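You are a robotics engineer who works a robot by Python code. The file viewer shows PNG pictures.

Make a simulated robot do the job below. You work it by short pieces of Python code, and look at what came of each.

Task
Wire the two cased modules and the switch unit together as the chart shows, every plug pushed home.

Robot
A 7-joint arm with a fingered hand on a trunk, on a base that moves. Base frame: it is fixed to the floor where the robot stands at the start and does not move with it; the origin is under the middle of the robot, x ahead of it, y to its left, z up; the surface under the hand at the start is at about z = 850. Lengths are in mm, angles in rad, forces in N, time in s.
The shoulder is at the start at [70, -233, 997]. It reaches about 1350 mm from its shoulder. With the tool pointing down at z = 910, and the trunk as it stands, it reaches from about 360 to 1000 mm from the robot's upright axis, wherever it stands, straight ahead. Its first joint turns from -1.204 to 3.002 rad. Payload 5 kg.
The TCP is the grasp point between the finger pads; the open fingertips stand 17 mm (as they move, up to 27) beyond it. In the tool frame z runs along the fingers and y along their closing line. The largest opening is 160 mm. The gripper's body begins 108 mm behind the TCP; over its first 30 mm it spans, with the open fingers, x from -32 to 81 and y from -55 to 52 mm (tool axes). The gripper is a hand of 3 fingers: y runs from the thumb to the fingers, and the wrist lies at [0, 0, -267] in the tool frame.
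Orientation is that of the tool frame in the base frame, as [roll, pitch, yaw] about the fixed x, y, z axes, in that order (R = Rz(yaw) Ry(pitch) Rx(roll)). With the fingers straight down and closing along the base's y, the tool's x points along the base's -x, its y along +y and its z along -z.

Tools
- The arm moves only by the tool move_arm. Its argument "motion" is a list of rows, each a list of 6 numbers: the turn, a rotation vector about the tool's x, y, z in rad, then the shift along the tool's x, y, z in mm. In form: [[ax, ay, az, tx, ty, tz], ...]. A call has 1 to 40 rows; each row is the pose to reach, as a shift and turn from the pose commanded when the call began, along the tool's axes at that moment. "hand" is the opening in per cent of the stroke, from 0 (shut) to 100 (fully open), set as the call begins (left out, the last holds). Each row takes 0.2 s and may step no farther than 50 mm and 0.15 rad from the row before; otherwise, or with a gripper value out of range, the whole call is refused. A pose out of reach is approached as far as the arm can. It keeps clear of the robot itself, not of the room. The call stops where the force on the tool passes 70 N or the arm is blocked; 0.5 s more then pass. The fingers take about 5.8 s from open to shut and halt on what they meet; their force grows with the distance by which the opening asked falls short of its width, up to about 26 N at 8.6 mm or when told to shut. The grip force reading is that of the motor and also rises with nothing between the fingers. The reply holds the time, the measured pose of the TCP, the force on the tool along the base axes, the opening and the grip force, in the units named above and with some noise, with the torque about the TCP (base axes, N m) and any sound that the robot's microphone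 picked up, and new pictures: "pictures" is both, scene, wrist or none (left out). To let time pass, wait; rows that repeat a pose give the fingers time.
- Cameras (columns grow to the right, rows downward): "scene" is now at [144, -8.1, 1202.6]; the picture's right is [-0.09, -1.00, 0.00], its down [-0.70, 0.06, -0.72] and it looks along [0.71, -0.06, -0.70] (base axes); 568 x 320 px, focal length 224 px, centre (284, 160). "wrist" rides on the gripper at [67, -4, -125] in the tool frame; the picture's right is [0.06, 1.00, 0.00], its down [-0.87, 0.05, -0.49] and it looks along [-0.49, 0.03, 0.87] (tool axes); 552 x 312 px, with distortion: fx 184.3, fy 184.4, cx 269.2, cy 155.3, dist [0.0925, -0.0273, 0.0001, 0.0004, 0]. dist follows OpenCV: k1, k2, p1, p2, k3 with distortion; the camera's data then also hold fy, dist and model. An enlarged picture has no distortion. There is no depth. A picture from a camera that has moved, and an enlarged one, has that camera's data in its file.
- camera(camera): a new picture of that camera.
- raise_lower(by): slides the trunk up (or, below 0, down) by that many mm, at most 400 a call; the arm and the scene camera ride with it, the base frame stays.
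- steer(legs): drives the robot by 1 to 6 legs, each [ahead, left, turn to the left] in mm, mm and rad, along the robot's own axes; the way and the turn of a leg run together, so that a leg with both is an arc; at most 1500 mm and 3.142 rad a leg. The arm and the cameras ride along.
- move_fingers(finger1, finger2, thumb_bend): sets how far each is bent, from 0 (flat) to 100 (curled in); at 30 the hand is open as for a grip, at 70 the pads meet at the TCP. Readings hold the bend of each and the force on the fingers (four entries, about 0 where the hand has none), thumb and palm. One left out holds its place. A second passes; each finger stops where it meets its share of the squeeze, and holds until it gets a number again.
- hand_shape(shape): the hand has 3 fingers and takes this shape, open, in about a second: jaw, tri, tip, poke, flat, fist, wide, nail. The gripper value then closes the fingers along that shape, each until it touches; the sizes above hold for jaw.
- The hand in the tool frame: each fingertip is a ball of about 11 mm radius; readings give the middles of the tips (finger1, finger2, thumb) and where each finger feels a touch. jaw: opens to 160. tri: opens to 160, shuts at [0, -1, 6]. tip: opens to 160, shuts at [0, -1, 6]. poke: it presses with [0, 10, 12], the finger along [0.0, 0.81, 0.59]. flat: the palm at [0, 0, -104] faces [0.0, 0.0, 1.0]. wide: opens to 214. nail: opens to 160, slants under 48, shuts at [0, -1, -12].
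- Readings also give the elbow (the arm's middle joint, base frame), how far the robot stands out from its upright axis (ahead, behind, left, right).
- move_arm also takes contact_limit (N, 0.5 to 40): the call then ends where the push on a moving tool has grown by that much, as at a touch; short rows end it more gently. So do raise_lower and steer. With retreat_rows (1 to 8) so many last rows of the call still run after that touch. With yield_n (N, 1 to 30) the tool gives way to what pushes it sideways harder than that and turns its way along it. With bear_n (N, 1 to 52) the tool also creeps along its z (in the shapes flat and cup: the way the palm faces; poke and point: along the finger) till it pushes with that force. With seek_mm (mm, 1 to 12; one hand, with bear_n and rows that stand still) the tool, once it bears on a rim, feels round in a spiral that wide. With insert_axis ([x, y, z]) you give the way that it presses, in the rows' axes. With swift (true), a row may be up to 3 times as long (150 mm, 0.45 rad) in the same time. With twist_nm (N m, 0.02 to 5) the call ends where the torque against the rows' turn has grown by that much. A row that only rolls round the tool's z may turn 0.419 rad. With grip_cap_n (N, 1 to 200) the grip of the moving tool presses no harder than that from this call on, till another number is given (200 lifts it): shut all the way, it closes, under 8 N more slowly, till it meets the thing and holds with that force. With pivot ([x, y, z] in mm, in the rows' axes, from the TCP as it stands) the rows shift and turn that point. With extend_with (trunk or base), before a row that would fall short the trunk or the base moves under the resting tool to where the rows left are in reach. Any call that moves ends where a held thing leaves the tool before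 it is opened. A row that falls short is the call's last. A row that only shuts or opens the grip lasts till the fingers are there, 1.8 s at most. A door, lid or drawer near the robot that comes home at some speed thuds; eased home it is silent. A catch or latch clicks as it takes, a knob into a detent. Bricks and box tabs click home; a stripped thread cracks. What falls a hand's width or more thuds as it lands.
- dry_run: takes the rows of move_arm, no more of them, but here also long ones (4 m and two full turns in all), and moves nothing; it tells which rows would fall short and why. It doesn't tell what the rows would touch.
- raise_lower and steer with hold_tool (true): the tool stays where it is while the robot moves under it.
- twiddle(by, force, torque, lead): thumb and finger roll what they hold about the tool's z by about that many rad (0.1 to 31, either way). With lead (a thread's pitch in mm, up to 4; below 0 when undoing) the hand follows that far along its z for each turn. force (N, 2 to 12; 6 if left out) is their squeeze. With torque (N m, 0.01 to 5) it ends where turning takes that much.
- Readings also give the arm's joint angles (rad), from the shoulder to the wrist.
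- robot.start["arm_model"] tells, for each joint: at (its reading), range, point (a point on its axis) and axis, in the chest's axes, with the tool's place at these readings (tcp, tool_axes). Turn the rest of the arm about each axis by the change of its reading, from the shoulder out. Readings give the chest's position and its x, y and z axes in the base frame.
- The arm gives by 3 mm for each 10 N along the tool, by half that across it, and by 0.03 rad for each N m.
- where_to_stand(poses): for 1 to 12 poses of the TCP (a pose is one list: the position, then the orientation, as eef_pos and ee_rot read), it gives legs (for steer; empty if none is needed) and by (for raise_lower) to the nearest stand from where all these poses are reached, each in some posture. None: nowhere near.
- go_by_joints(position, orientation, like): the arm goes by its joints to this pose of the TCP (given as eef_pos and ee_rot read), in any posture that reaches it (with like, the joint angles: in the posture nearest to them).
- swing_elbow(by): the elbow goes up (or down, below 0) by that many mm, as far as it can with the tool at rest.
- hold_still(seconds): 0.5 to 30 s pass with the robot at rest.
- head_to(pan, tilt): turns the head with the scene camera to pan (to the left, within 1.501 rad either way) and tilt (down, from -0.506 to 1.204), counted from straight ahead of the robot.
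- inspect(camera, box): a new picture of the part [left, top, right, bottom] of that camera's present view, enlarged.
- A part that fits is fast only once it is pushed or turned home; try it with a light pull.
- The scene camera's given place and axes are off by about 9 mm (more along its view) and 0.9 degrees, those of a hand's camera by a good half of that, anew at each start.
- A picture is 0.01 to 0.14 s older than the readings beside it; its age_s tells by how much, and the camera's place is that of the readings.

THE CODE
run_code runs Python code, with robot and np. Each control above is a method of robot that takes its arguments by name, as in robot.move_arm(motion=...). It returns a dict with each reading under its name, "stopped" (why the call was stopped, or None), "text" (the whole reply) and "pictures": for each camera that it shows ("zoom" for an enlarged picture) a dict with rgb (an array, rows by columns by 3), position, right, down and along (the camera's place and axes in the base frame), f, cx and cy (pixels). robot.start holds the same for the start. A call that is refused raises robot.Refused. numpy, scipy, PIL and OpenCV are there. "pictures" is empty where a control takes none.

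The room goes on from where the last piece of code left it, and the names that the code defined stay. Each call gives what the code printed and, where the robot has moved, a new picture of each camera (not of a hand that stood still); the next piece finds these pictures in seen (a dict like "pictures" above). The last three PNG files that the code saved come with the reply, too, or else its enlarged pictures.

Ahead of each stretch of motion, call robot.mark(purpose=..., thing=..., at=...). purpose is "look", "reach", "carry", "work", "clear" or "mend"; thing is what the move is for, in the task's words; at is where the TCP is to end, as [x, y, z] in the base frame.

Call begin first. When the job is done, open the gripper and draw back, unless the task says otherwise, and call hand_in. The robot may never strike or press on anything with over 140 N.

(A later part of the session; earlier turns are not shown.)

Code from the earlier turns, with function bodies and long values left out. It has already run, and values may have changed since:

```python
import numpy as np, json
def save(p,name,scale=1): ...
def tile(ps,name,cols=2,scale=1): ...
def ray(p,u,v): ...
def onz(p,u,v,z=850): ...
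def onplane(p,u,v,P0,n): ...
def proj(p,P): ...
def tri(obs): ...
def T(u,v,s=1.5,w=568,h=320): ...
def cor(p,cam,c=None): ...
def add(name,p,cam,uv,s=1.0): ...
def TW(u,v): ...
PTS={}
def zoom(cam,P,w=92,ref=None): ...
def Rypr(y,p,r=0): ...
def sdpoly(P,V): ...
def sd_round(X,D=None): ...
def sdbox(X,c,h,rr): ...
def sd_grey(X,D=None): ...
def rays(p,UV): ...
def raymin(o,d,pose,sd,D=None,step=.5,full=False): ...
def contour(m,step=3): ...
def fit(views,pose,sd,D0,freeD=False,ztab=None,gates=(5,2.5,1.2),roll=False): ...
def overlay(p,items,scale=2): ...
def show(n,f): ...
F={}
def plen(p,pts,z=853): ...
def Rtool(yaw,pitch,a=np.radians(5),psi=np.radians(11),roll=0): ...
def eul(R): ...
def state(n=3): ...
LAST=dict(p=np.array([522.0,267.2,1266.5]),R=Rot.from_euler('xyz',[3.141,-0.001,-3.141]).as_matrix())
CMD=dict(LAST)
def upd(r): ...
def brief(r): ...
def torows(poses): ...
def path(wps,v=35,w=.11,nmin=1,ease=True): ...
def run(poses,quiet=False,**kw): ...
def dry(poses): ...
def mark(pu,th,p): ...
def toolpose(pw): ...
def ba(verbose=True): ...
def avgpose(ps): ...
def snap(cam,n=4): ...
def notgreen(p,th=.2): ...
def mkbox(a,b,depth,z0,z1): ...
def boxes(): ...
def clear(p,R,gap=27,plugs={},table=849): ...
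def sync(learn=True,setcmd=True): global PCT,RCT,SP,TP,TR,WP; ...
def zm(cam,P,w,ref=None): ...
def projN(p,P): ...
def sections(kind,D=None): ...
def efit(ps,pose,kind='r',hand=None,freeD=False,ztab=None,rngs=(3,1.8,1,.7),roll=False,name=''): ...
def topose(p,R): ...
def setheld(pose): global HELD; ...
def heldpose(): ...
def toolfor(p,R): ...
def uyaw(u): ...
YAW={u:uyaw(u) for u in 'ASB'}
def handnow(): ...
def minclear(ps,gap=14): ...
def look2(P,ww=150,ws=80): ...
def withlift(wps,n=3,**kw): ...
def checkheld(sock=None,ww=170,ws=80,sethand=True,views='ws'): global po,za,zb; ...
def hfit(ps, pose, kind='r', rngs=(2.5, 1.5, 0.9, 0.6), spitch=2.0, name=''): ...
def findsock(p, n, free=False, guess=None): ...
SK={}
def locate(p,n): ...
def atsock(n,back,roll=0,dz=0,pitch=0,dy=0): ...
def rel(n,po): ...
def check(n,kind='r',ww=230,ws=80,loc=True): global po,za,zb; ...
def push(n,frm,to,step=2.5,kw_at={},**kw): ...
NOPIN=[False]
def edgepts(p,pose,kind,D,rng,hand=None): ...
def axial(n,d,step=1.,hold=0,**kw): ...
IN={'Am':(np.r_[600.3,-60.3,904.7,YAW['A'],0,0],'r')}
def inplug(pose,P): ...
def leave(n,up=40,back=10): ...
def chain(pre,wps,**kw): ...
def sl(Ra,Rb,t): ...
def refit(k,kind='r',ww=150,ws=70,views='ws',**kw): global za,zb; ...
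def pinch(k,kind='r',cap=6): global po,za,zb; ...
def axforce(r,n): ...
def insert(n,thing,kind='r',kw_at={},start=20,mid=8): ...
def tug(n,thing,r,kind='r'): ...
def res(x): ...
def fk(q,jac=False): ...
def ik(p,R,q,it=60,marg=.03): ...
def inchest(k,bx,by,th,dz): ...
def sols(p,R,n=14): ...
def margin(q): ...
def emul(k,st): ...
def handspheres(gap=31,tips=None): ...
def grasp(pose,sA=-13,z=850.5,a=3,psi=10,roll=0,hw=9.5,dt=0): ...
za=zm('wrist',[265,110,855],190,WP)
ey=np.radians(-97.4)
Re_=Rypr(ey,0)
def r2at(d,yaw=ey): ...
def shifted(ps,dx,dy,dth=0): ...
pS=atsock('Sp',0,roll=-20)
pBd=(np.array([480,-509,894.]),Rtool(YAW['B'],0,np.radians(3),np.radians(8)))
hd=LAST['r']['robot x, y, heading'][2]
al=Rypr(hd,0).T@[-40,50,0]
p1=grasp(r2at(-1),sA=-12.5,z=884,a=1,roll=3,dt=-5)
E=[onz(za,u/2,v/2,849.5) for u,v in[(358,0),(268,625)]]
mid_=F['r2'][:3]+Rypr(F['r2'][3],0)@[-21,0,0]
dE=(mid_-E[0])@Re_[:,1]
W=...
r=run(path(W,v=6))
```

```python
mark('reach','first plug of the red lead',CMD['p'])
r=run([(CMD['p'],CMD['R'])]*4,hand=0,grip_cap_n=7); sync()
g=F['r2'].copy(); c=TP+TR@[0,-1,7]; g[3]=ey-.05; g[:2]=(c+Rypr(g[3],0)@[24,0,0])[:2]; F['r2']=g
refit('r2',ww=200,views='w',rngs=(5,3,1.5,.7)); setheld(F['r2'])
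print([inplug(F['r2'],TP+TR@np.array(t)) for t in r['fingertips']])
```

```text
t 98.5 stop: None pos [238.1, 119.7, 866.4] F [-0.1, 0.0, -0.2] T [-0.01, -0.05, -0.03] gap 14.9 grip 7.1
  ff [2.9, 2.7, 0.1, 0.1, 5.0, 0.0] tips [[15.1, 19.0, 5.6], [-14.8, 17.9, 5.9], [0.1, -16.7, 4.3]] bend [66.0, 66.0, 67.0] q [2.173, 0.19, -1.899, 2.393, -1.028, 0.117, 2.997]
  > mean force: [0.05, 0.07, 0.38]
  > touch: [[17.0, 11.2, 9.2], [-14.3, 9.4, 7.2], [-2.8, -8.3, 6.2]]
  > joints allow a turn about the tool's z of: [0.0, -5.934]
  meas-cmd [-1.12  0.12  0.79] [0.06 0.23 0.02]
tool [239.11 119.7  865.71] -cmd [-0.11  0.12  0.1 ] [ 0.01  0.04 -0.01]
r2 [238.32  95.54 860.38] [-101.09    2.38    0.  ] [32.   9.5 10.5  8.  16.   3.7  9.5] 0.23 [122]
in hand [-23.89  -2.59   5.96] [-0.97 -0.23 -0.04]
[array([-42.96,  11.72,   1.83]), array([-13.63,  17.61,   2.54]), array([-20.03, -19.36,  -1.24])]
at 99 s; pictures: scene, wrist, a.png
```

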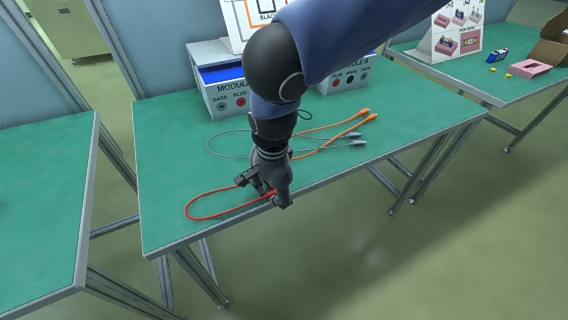

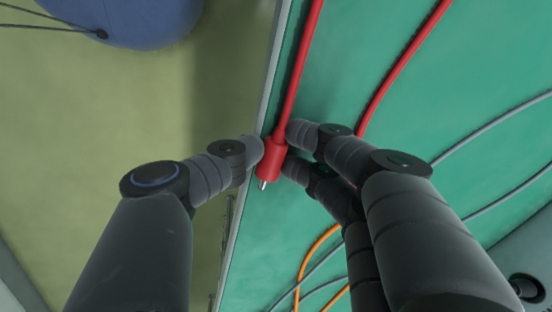

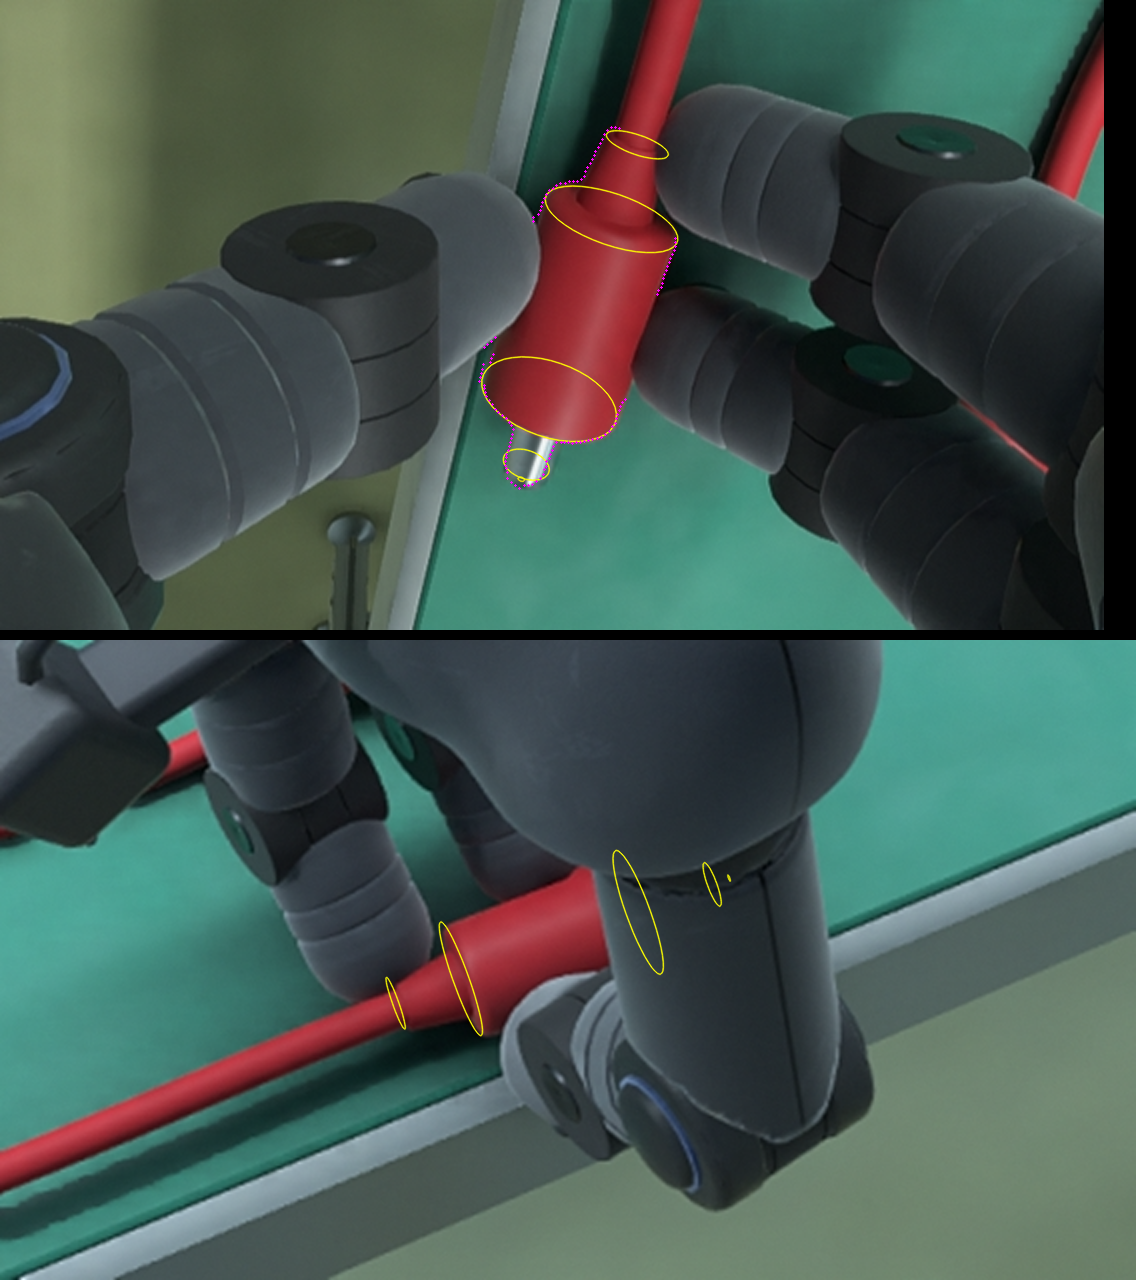

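```python
mark('carry','first plug of the red lead to switch unit PLUS',atsock('Sp',24,roll=-28)[0])
r=run([(CMD['p']+[dx,-.13*dx,h],CMD['R']) for dx,h in[(0,4),(2,10),(10,17),(22,25),(34,33)]]); sync()
hp=heldpose(); za,zb=look2(hp[:3],230,70); po,ims=hfit([za],hp); tile(ims+[overlay(zb,[(po,'r')])],'a.png',1)
if not r['stopped']: setheld(po)
for ro in(-26,-28,-30): print(ro,clear(*atsock('Sp',0,roll=ro),14,IN),clear(*atsock('Sp',0,roll=ro),26,IN))
```

```text
t 99.9 stop: None pos [272.2, 114.9, 898.1] F [-0.4, -0.3, -0.3] T [0.01, -0.01, 0.04] gap 14.9 grip 6.7
  ff [2.2, 2.8, 0.0, 0.0, 5.1, 0.0] tips [[15.1, 19.0, 5.6], [-14.8, 17.9, 5.9], [0.1, -16.7, 4.3]] bend [66.0, 66.0, 67.0] q [2.206, 0.195, -1.881, 2.313, -1.033, 0.201, 2.934]
  > touch: [[15.3, 10.3, 7.5], [-13.7, 9.7, 7.5], [-3.2, -7.9, 6.5]]
  > joints allow a turn about the tool's z of: [0.0, -5.934]
  meas-cmd [-0.91 -0.38 -0.61] [-0.01  0.13  0.09]
tool [272.13 115.89 898.35] -cmd [-0.98  0.61 -0.36] [0.03 0.23 0.08]
 held [271.59  91.53 892.85] [-100.86    2.     -0.23] moved [ 0.14  0.27 -0.17] [ 0.13 -0.4  -0.  ] rms 0.21
in hand [-24.09  -2.39   6.17] [-0.97 -0.23 -0.03]
-26 {'S': (-3.1, 2), 'B': (5.2, 2), 'shelf': (16.5, 3), 'chart': (19.6, 3), 'Sm': [25.0, 14.5, 81.0], 'table': [39.0, 36.1, 49.4]} {'S': (-3.6, 2), 'B': (2.4, 2), 'shelf': (16.5, 3), 'chart': (19.6, 3), 'Sm': [21.9, 10.4, 86.5], 'table': [37.2, 34.4, 51.2]}
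-28 {'S': (-3.1, 2), 'B': (7.7, 2), 'shelf': (16.2, 3), 'chart': (19.9, 3), 'Sm': [23.4, 12.7, 80.8], 'table': [38.8, 35.7, 50.3]} {'S': (-3.7, 2), 'B': (5.0, 2), 'shelf': (16.2, 3), 'chart': (19.9, 3), 'Sm': [20.5, 8.6, 86.2], 'table': [36.9, 33.8, 52.3]}
-30 {'S': (-3.1, 2), 'B': (10.3, 2), 'shelf': (15.8, 3), 'chart': (20.1, 3), 'Sm': [21.8, 10.6, 80.5], 'table': [38.6, 35.3, 51.3]} {'S': (-3.7, 2), 'B': (7.6, 2), 'shelf': (15.8, 3), 'chart': (20.1, 3), 'Sm': [19.0, 6.8, 85.9], 'table': [36.5, 33.2, 53.4]}
at 100 s; pictures: scene, wrist, a.png
```

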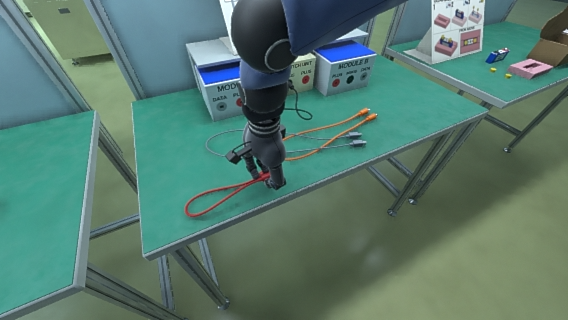

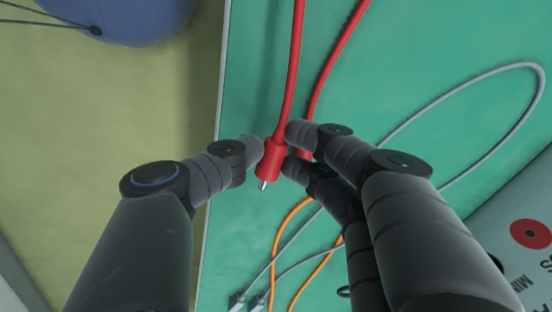

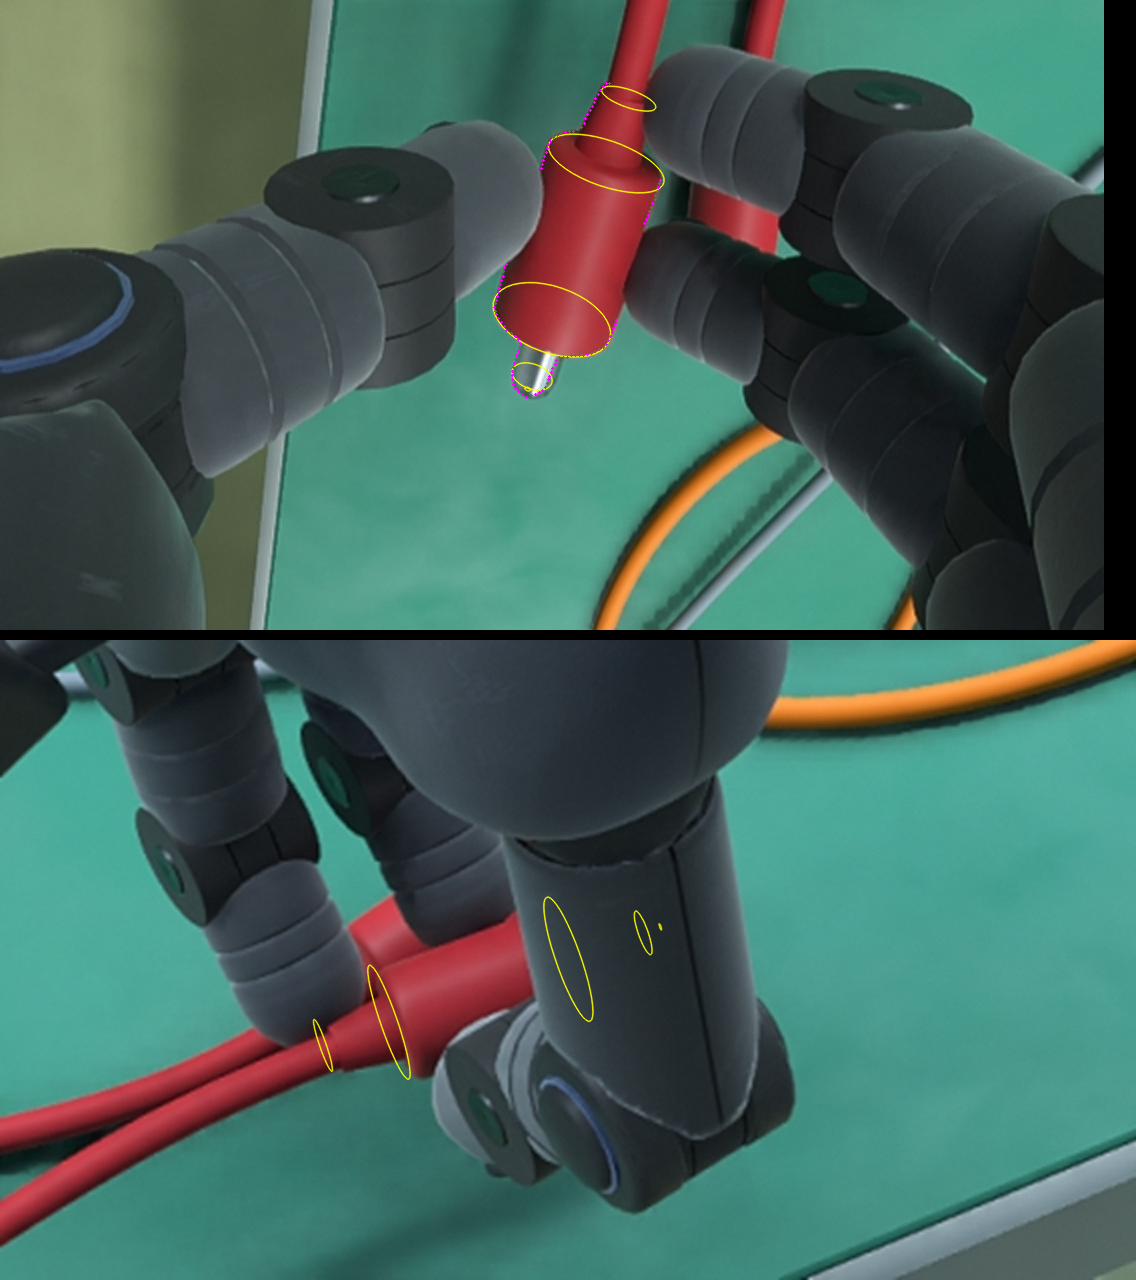

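```python
def atsock(n,back,roll=0,dz=0,pitch=0,dy=0,yaw=0):
    R=Rypr(YAW[n[0]],0); Rp=Rypr(YAW[n[0]]+np.radians(yaw),np.radians(pitch),np.radians(roll))
    tip=SK.get(n,PTS[n])+R@[8-back,dy,dz]
    return toolfor(tip-Rp[:,0]*8,Rp)
KS=dict(roll=-29,pitch=2,yaw=-1)
print(clear(*atsock('Sp',0,**KS),15,IN))
pe,Re=atsock('Sp',27,**KS)
ps=path([([285,-20,925],sl(TR,Re,.15)),([350,-180,935],sl(TR,Re,.55)),([440,-255,928],sl(TR,Re,.92)),atsock('Sp',95,dz=5,dy=4,**KS),(pe,Re)],v=28,w=.09)
dry(ps+[atsock('Sp',-4,**KS)]); print(minclear(ps,15),[clear(p,R,15,IN).get('Sm') for p,R in ps][-6:])
r=run(ps); sync()
if not r['stopped']: check('Sp',ws=60)
save(robot.inspect(camera='scene',box=[200,60,400,210])['pictures']['zoom'],'b.png',2)
```

```text
{'S': (0.1, 2), 'B': (9.0, 2), 'shelf': (19.8, 3), 'chart': (28.2, 3), 'Sm': [20.6, 10.3, 80.6], 'table': [37.0, 34.8, 50.2]}
30 rows; every row is in reach
fingertips at the last pose, as now bent (base frame): [[581.0, -274.0, 903.0], [611.0, -274.0, 901.0], [599.0, -306.0, 916.0]]
[99, 99, 99, 99, 99, 99, 99, 99, 99, 99, 99, 99, 99, 99, 99, 99, 99, 99, 99, 99, 99, 99, 99, 33.2, 13.2, 8.7, 8.3, 8.3, 8.2] [None, [73.6, 44.7, 97.4], [53.6, 26.9, 90.0], [40.5, 18.4, 84.9], [33.6, 16.3, 82.8], [31.5, 14.6, 82.2]]
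t 106.2 stop: None pos [565.5, -285.4, 912.3] F [-0.9, -0.6, -0.3] T [0.04, -0.03, -0.02] gap 15.0 grip 7.5
  ff [2.6, 2.6, 0.0, 0.0, 5.1, 0.1] tips [[15.1, 19.0, 5.6], [-14.8, 17.9, 5.9], [0.1, -16.7, 4.3]] bend [66.0, 66.0, 67.0] q [2.084, -0.072, -2.4, 1.154, -1.203, 0.49, 0.346]
  > touch: [[16.1, 10.2, 7.6], [-13.9, 10.6, 7.1], [-3.4, -8.6, 6.2]]
  > joints allow a turn about the tool's z of: [2.793, -3.316]
  meas-cmd [-1.51 -1.74  2.53] [-0.42 -0.37 -0.13]
tool [ 566.64 -285.37  913.04] -cmd [-0.37 -1.71  3.26] [-0.39 -0.25 -0.18]
 held [ 590.33 -288.51  906.24] [ -8.47   1.5  -29.34] moved [-0.22  0.23 -0.15] [ 0.52 -0.81  0.  ] rms 0.17
in hand [-23.93  -2.14   6.36] [-0.98 -0.21 -0.02]
Sp ring off [1.14 0.4 ] radius 18.08 inliers 112
Sp at [ 617.27 -289.35  904.33] [-0.33  3.3   1.96]
front vs socket [-26.8   -2.83   1.9 ] pin [-13.81  -2.98   2.24] yaw,pitch,roll [ -0.65   1.5  -29.34]
at 106 s; pictures: scene, wrist, a.png, b.png
```

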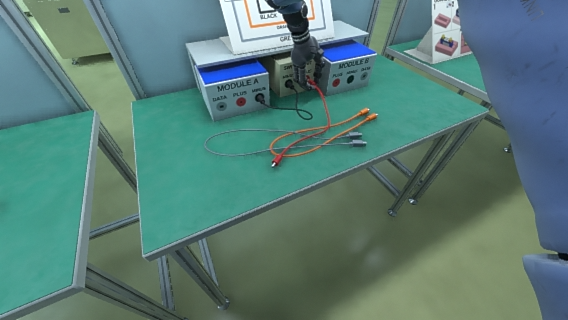

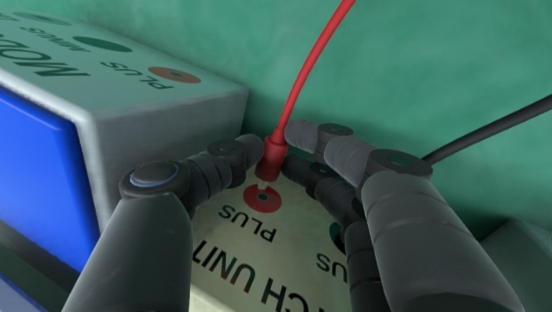

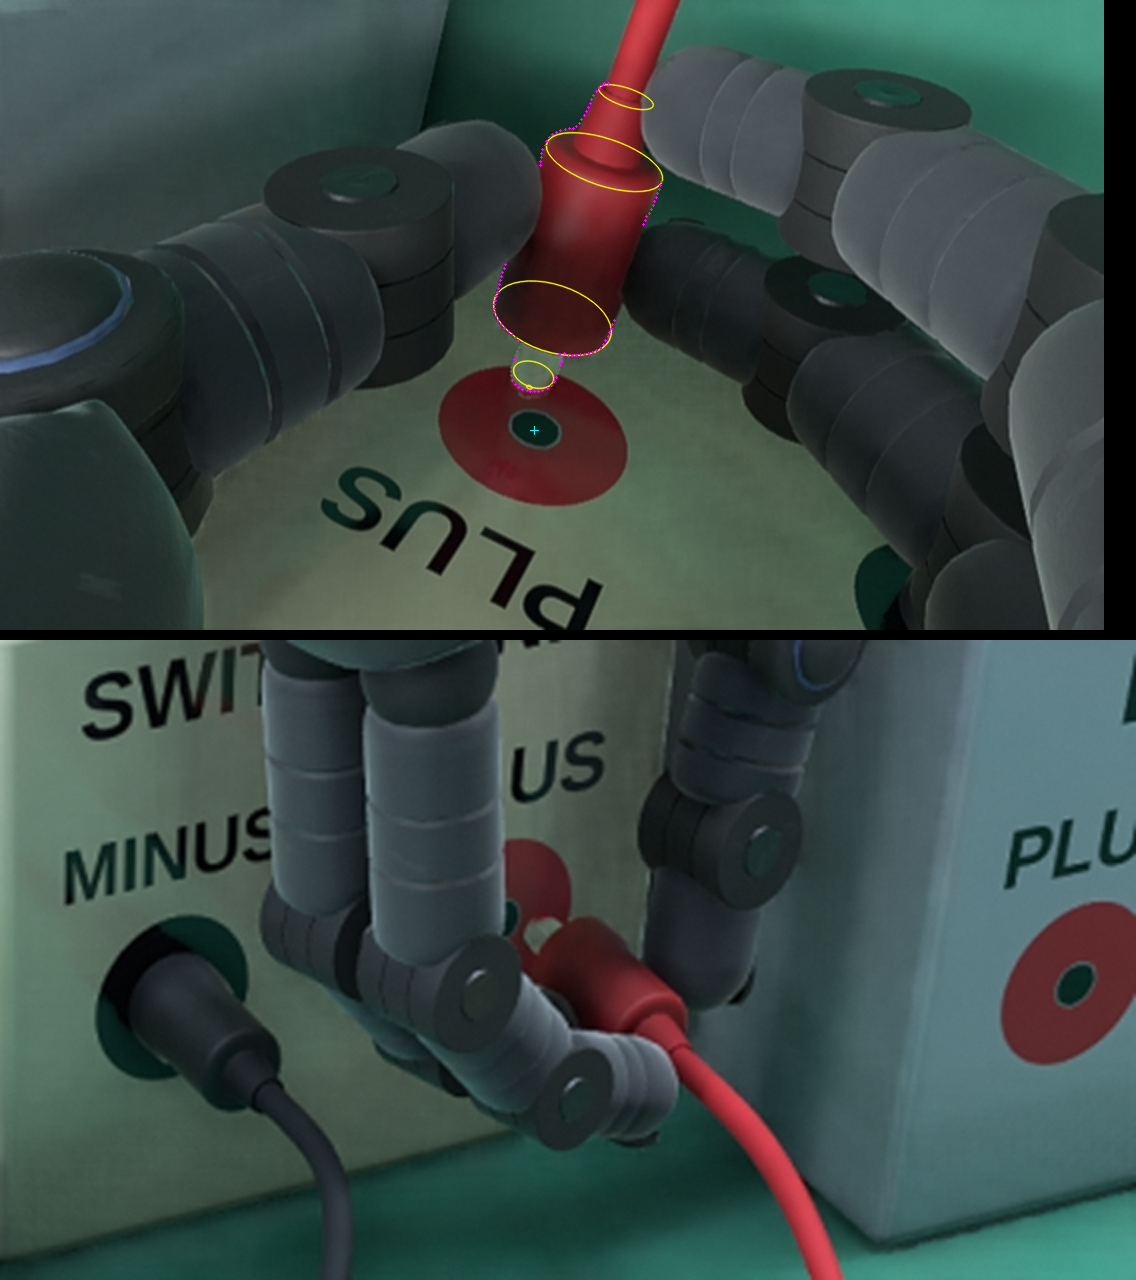

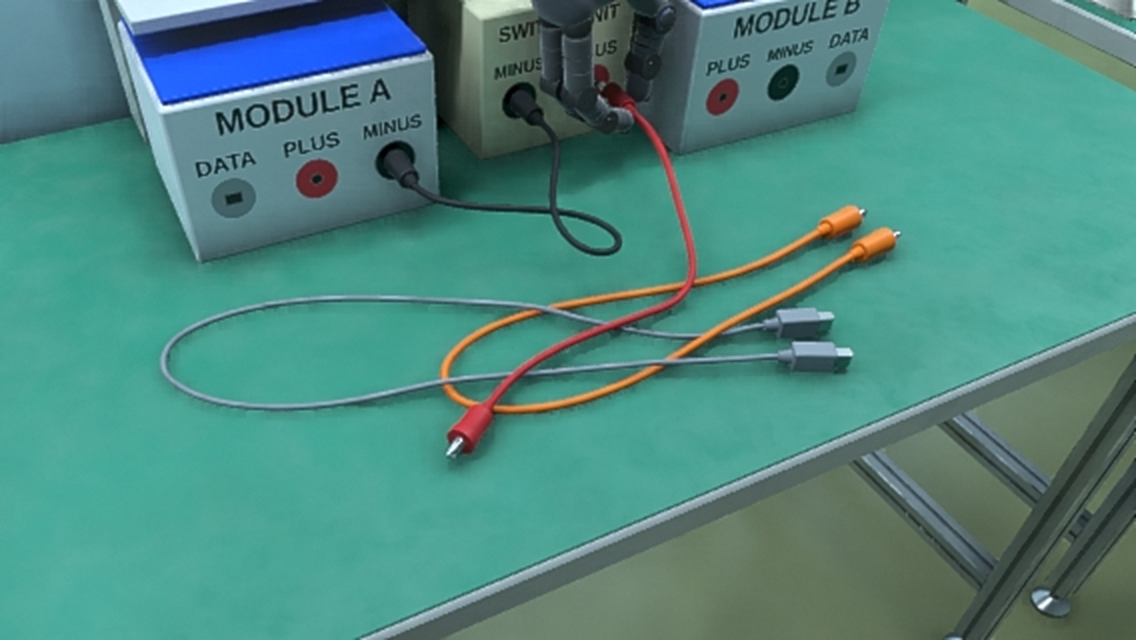

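```python
th='first plug of the red lead into switch unit PLUS'
mark('work',th,atsock('Sp',0,**KS)[0])
r=run(path([atsock('Sp',19.5,**KS)],nmin=3),hand=0,grip_cap_n=11); sync(); check('Sp',ws=60)
print(clear(*atsock('Sp',0,**KS),15,IN))
```

```text
t 107.4 stop: None pos [574.6, -282.5, 911.2] F [0.3, 0.3, -0.7] T [0.01, -0.03, 0.01] gap 15.6 grip 10.7
  ff [3.5, 4.4, 0.0, 0.0, 8.3, 0.0] tips [[15.1, 19.0, 5.6], [-14.8, 17.9, 5.9], [0.1, -16.7, 4.3]] bend [66.0, 66.0, 67.0] q [2.075, -0.082, -2.398, 1.127, -1.203, 0.501, 0.339]
  > touch: [[16.1, 9.5, 7.4], [-14.2, 10.6, 5.4], [-1.5, -7.5, 6.3]]
  > joints allow a turn about the tool's z of: [2.793, -3.316]
  meas-cmd [0.37 0.81 0.55] [0.17 0.22 0.36]
tool [ 573.82 -282.21  911.15] -cmd [-0.41  1.1   0.5 ] [0.14 0.17 0.31]
 held [ 597.74 -284.96  905.58] [ -7.65   5.05 -28.88] moved [ 0.16 -0.2   1.14] [ 0.86  3.24 -0.  ] rms 0.25
in hand [-24.06  -2.2    5.2 ] [-0.97 -0.22 -0.08]
Sp ring off [-0.31 -2.34] radius 18.23 inliers 92
Sp at [ 615.88 -289.14  903.64] [-1.71  3.52  1.27]
front vs socket [-18.54   1.67   1.94] pin [-5.59  1.71  3.08] yaw,pitch,roll [  0.17   5.05 -28.88]
{'S': (-1.7, 1), 'B': (10.1, 2), 'shelf': (15.4, 3), 'chart': (15.3, 3), 'Sm': [20.0, 9.6, 79.7], 'table': [38.0, 34.5, 50.2]}
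at 107 s; pictures: scene, wrist, a.png
```

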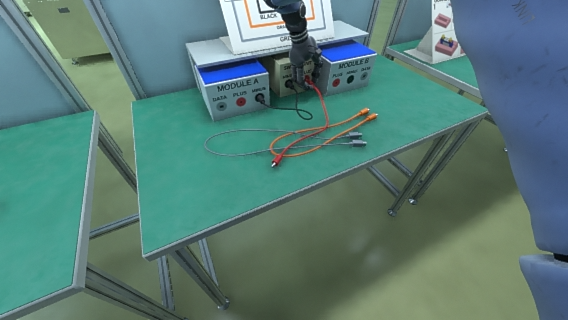

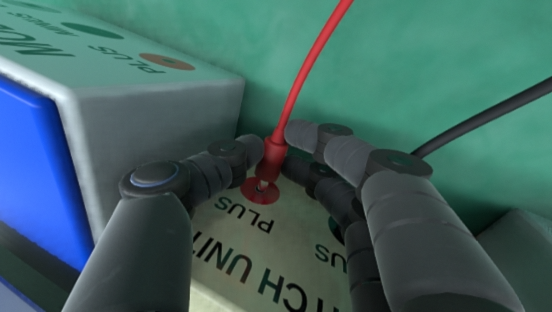

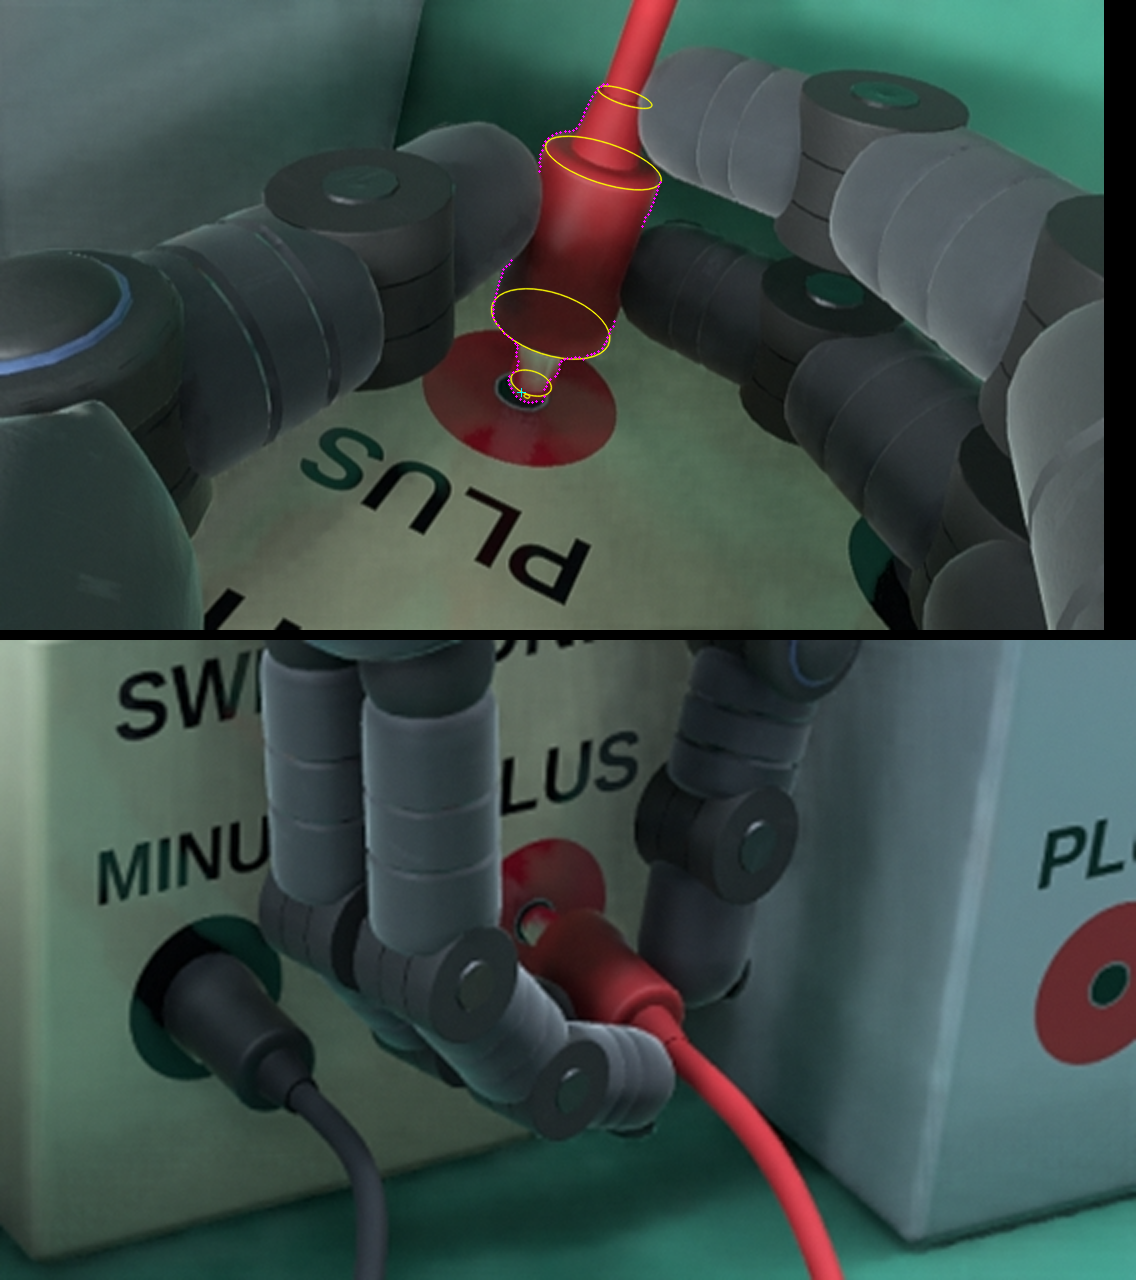

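```python
NOPIN[0]=True; hp=heldpose(); hp[4]=np.radians(2.7); hp[2]-=.8; po,_=hfit([za],hp,spitch=.5); NOPIN[0]=False
setheld(po); SK['Sp']=SK['Sp']+[.5,-.1,-.5]; rel('Sp',po)
KS=dict(roll=-29,pitch=2.5,yaw=-1)
def tug(n,thing,r,kind='r'):
    f=-axforce(r,n); d=f/3.4+2.2 if f>4 else 2.5
    mark('work',thing+': light pull',CMD['p']-Rypr(YAW[n[0]],0)[:,0]*d)
    r=axial(n,-d,step=2.4,hold=2); sync(setcmd=False); print('pull',axforce(r,n))
    NOPIN[0]=True; check(n,kind,ws=60,loc=False); NOPIN[0]=False
    return r
r=insert('Sp',th,kw_at=KS,start=18.5,mid=9)
if r and 'snap' in r['text'] and not r['stopped']: r=tug('Sp',th,r)
```

```text
held [ 597.82 -285.09  904.78] [ -7.95   2.69 -28.88] moved [ 0.1  -0.1  -0.06] [-0.3  -0.01  0.  ] rms 0.16
in hand [-24.19  -2.04   5.99] [-0.98 -0.21 -0.04]
front vs socket [-18.95   1.59   1.64] pin [-5.96  1.56  2.25] yaw,pitch,roll [ -0.13   2.69 -28.88]
enter None [-6.0, 1.5, 0.0]
t 111.1 stop: None pos [589.6, -286.7, 910.4] F [-23.9, 4.7, 5.0] T [0.03, 0.06, -0.03] gap 15.8 grip 17.6
  ff [7.8, 9.6, 0.1, 0.1, 17.4, 0.1] tips [[14.8, 18.1, 6.4], [-15.0, 19.1, 7.0], [0.1, -15.9, 4.0]] bend [66.0, 66.0, 67.0] q [2.039, -0.127, -2.426, 1.019, -1.227, 0.548, 0.298]
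  > mean force: [-23.66, 5.3, 4.76]
  > touch: [[15.2, 9.5, 6.6], [-13.7, 10.9, 4.6], [-2.0, -6.9, 4.8]]
  > joints allow a turn about the tool's z of: [2.793, -3.316]
  meas-cmd [-5.35 -0.51  1.16] [ 0.33  0.25 -0.35]
tool [ 590.39 -288.32  910.53] -cmd [-4.56 -2.13  1.28] [ 0.27  0.18 -0.37]
 held [ 613.24 -289.27  903.97] [ -5.51   3.15 -28.76] moved [-1.41  1.93  1.11] [3.68 0.87 0.  ] rms 0.17
in hand [-23.21   0.29   5.22] [-0.99 -0.16 -0.07]
front vs socket [-3.1  -0.46  0.83] pin [9.87 0.07 1.55] yaw,pitch,roll [  2.31   3.15 -28.76]
at 111 s; pictures: scene, wrist, a.png
```

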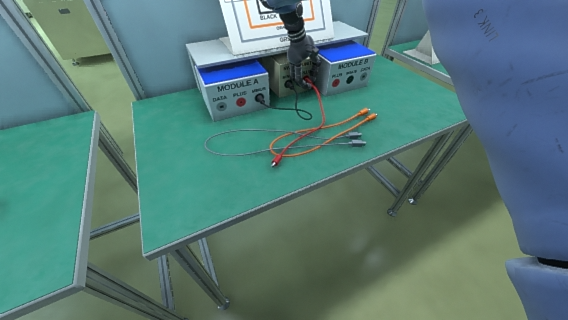

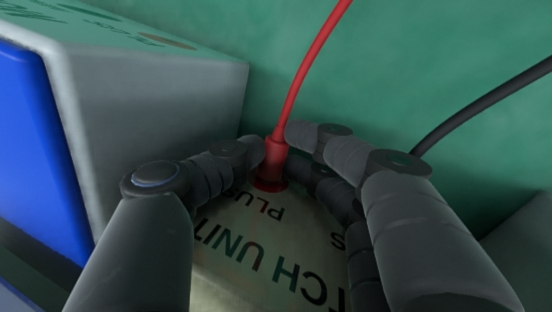

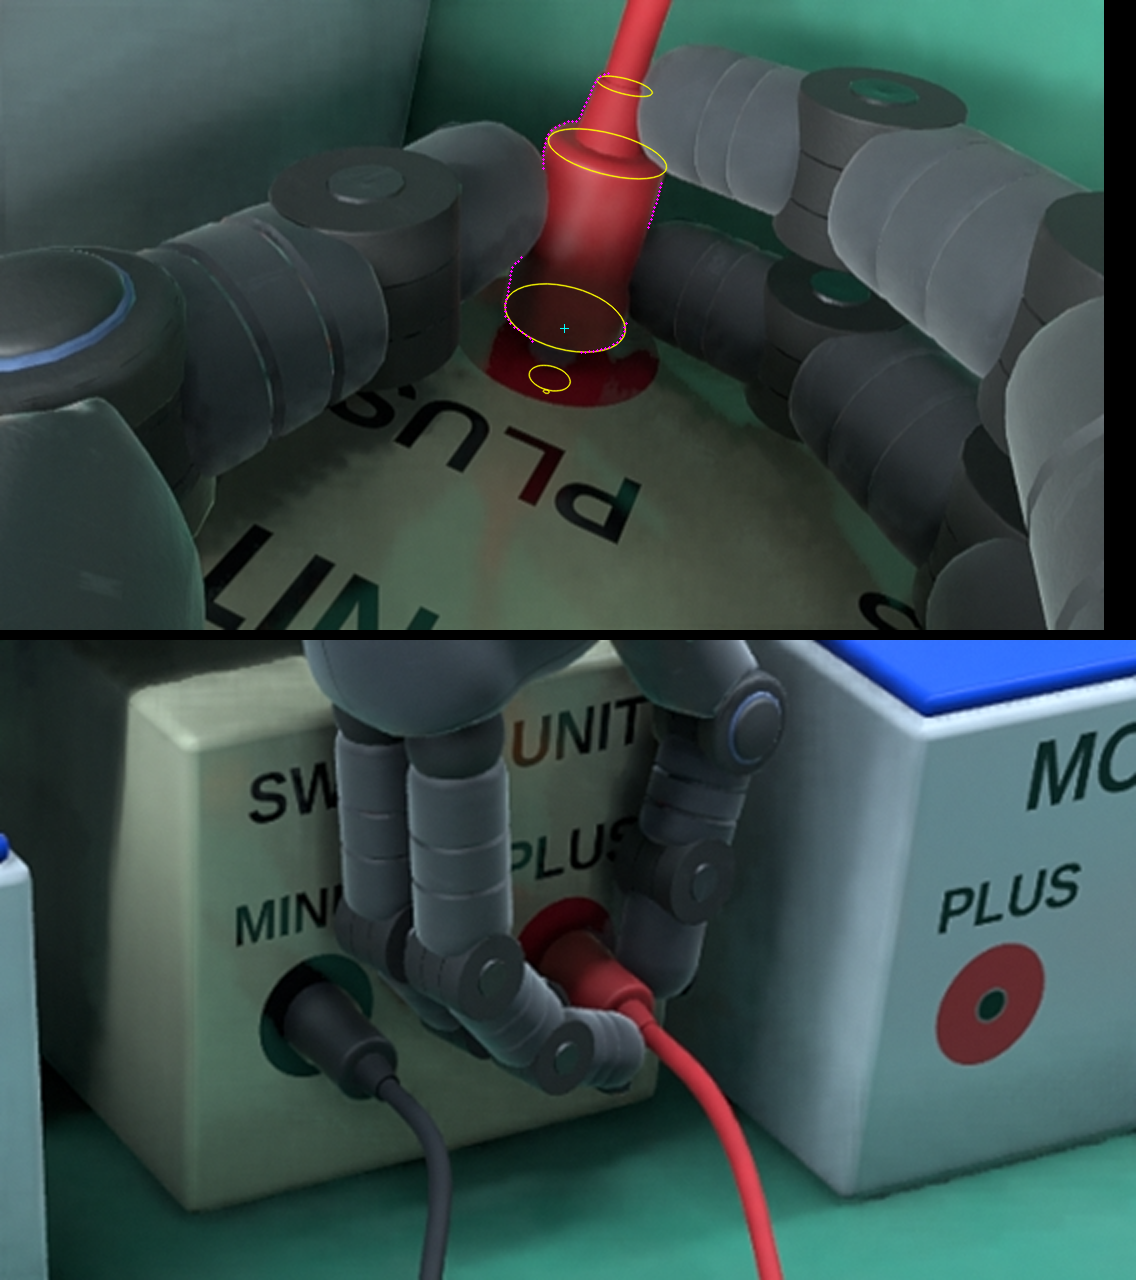

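```python
ax=Rypr(YAW['S'],0)[:,0]; ay=Rypr(YAW['S'],0)[:,1]; c=CMD['p'].copy()
ps=[(c+[0,0,1.3]+ay*.4,CMD['R'])]+[(c+[0,0,1.3]+ay*.4+ax*d,CMD['R']) for d in(1,2,3,3,3)]
r=run(ps,contact_limit=20,hand=0,grip_cap_n=25); sync(setcmd=False); NOPIN[0]=True; check('Sp',ws=60,loc=False); NOPIN[0]=False
if 'snap' in r['text'] and not r['stopped']: r=tug('Sp',th,r)
```

```text
t 112.5 stop: None pos [593.5, -288.4, 911.6] F [-21.9, 0.5, 2.7] T [0.06, -0.04, -0.16] gap 15.0 grip 25.0
  ff [10.0, 11.1, 0.0, 0.0, 25.4, 0.1] tips [[14.8, 18.1, 6.4], [-15.0, 19.1, 7.0], [0.2, -15.5, 4.2]] bend [67.0, 66.0, 67.0] q [2.037, -0.131, -2.426, 1.009, -1.229, 0.55, 0.3]
  > mean force: [-20.7, 1.28, 1.61]
  > touch: [[14.5, 10.0, 7.3], [-13.6, 11.5, 6.2], [-1.4, -6.9, 5.4]]
  > joints allow a turn about the tool's z of: [2.793, -3.316]
  > heard: snap
  meas-cmd [-4.48 -2.2   1.06] [ 0.28  0.02 -0.63]
tool [ 593.19 -288.56  911.59] -cmd [-4.79 -2.36  1.04] [ 0.2  -0.02 -0.56]
 held [ 615.73 -289.67  905.06] [ -6.03   3.14 -28.81] moved [-0.33 -0.08 -0.08] [-0.33 -0.22 -0.  ] rms 0.16
in hand [-22.88   0.25   5.31] [-0.98 -0.16 -0.07]
front vs socket [-0.58 -0.52  1.91] pin [12.39 -0.11  2.63] yaw,pitch,roll [  1.79   3.14 -28.81]
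t 113.8 stop: None pos [592.4, -286.2, 911.2] F [2.4, -3.5, -2.4] T [0.0, 0.01, -0.1] gap 14.5 grip 24.4
  ff [9.5, 10.4, 0.0, 0.0, 22.9, 0.1] tips [[14.8, 18.1, 6.4], [-15.0, 17.9, 5.6], [-0.5, -16.1, 3.7]] bend [67.0, 66.0, 67.0] q [2.047, -0.119, -2.416, 1.038, -1.223, 0.532, 0.312]
  > mean force: [1.97, -3.77, -1.64]
  > touch: [[15.9, 10.0, 7.1], [-14.2, 9.8, 7.6], [-1.8, -7.6, 4.9]]
  > joints allow a turn about the tool's z of: [2.793, -3.316]
  meas-cmd [ 2.63 -1.13  0.66] [-0.06 -0.22 -0.32]
tool [ 592.63 -286.26  912.63] -cmd [ 2.86 -1.19  2.08] [ 0.04 -0.25 -0.33]
pull 2.4646634536245187
 held [ 615.7  -288.27  906.31] [ -6.8    3.11 -28.95] moved [ 0.6  -0.83 -0.37] [-1.   -0.28 -0.  ] rms 0.16
in hand [-23.35  -0.72   5.52] [-0.98 -0.17 -0.06]
front vs socket [-0.8   0.87  3.16] pin [12.17  1.1   3.87] yaw,pitch,roll [  1.03   3.11 -28.95]
at 114 s; pictures: scene, wrist, a.png
```

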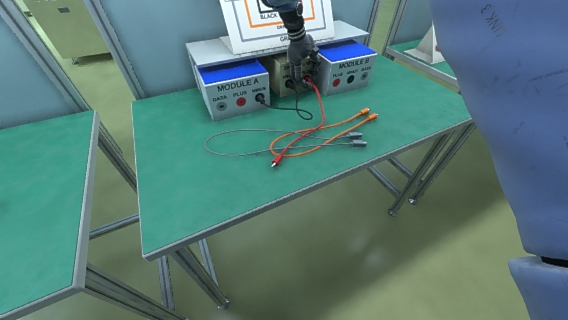

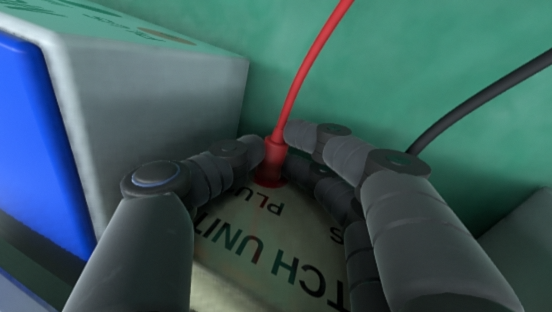

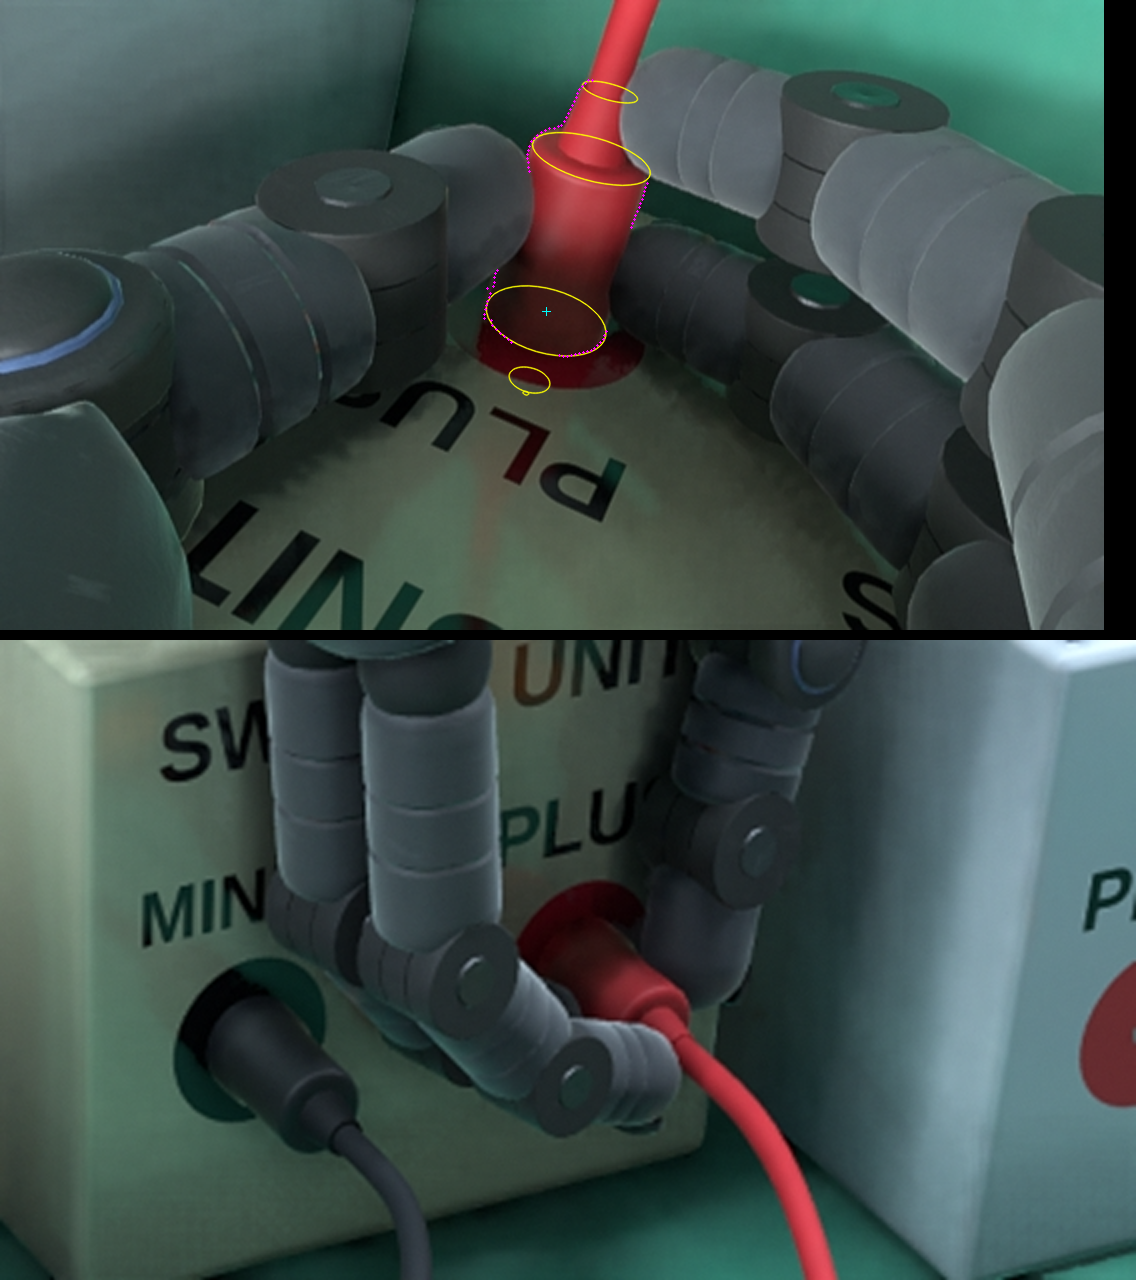

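```python
IN['Sp']=(np.r_[616.5,-289.3,904,YAW['S'],0,0],'r')
sp=cor(SP,'scene'); c=onz(sp,277,160,860); print(c)
zb=zm('scene',c,45,SP); save(zb,'a.png',2)
zs=cor(robot.inspect(camera='scene',box=[230,95,390,185])['pictures']['zoom'],'scene'); save(zs,'b.png',3)
```

```text
[336.64  35.93 860.  ]
at 114 s; pictures: a.png, b.png
```

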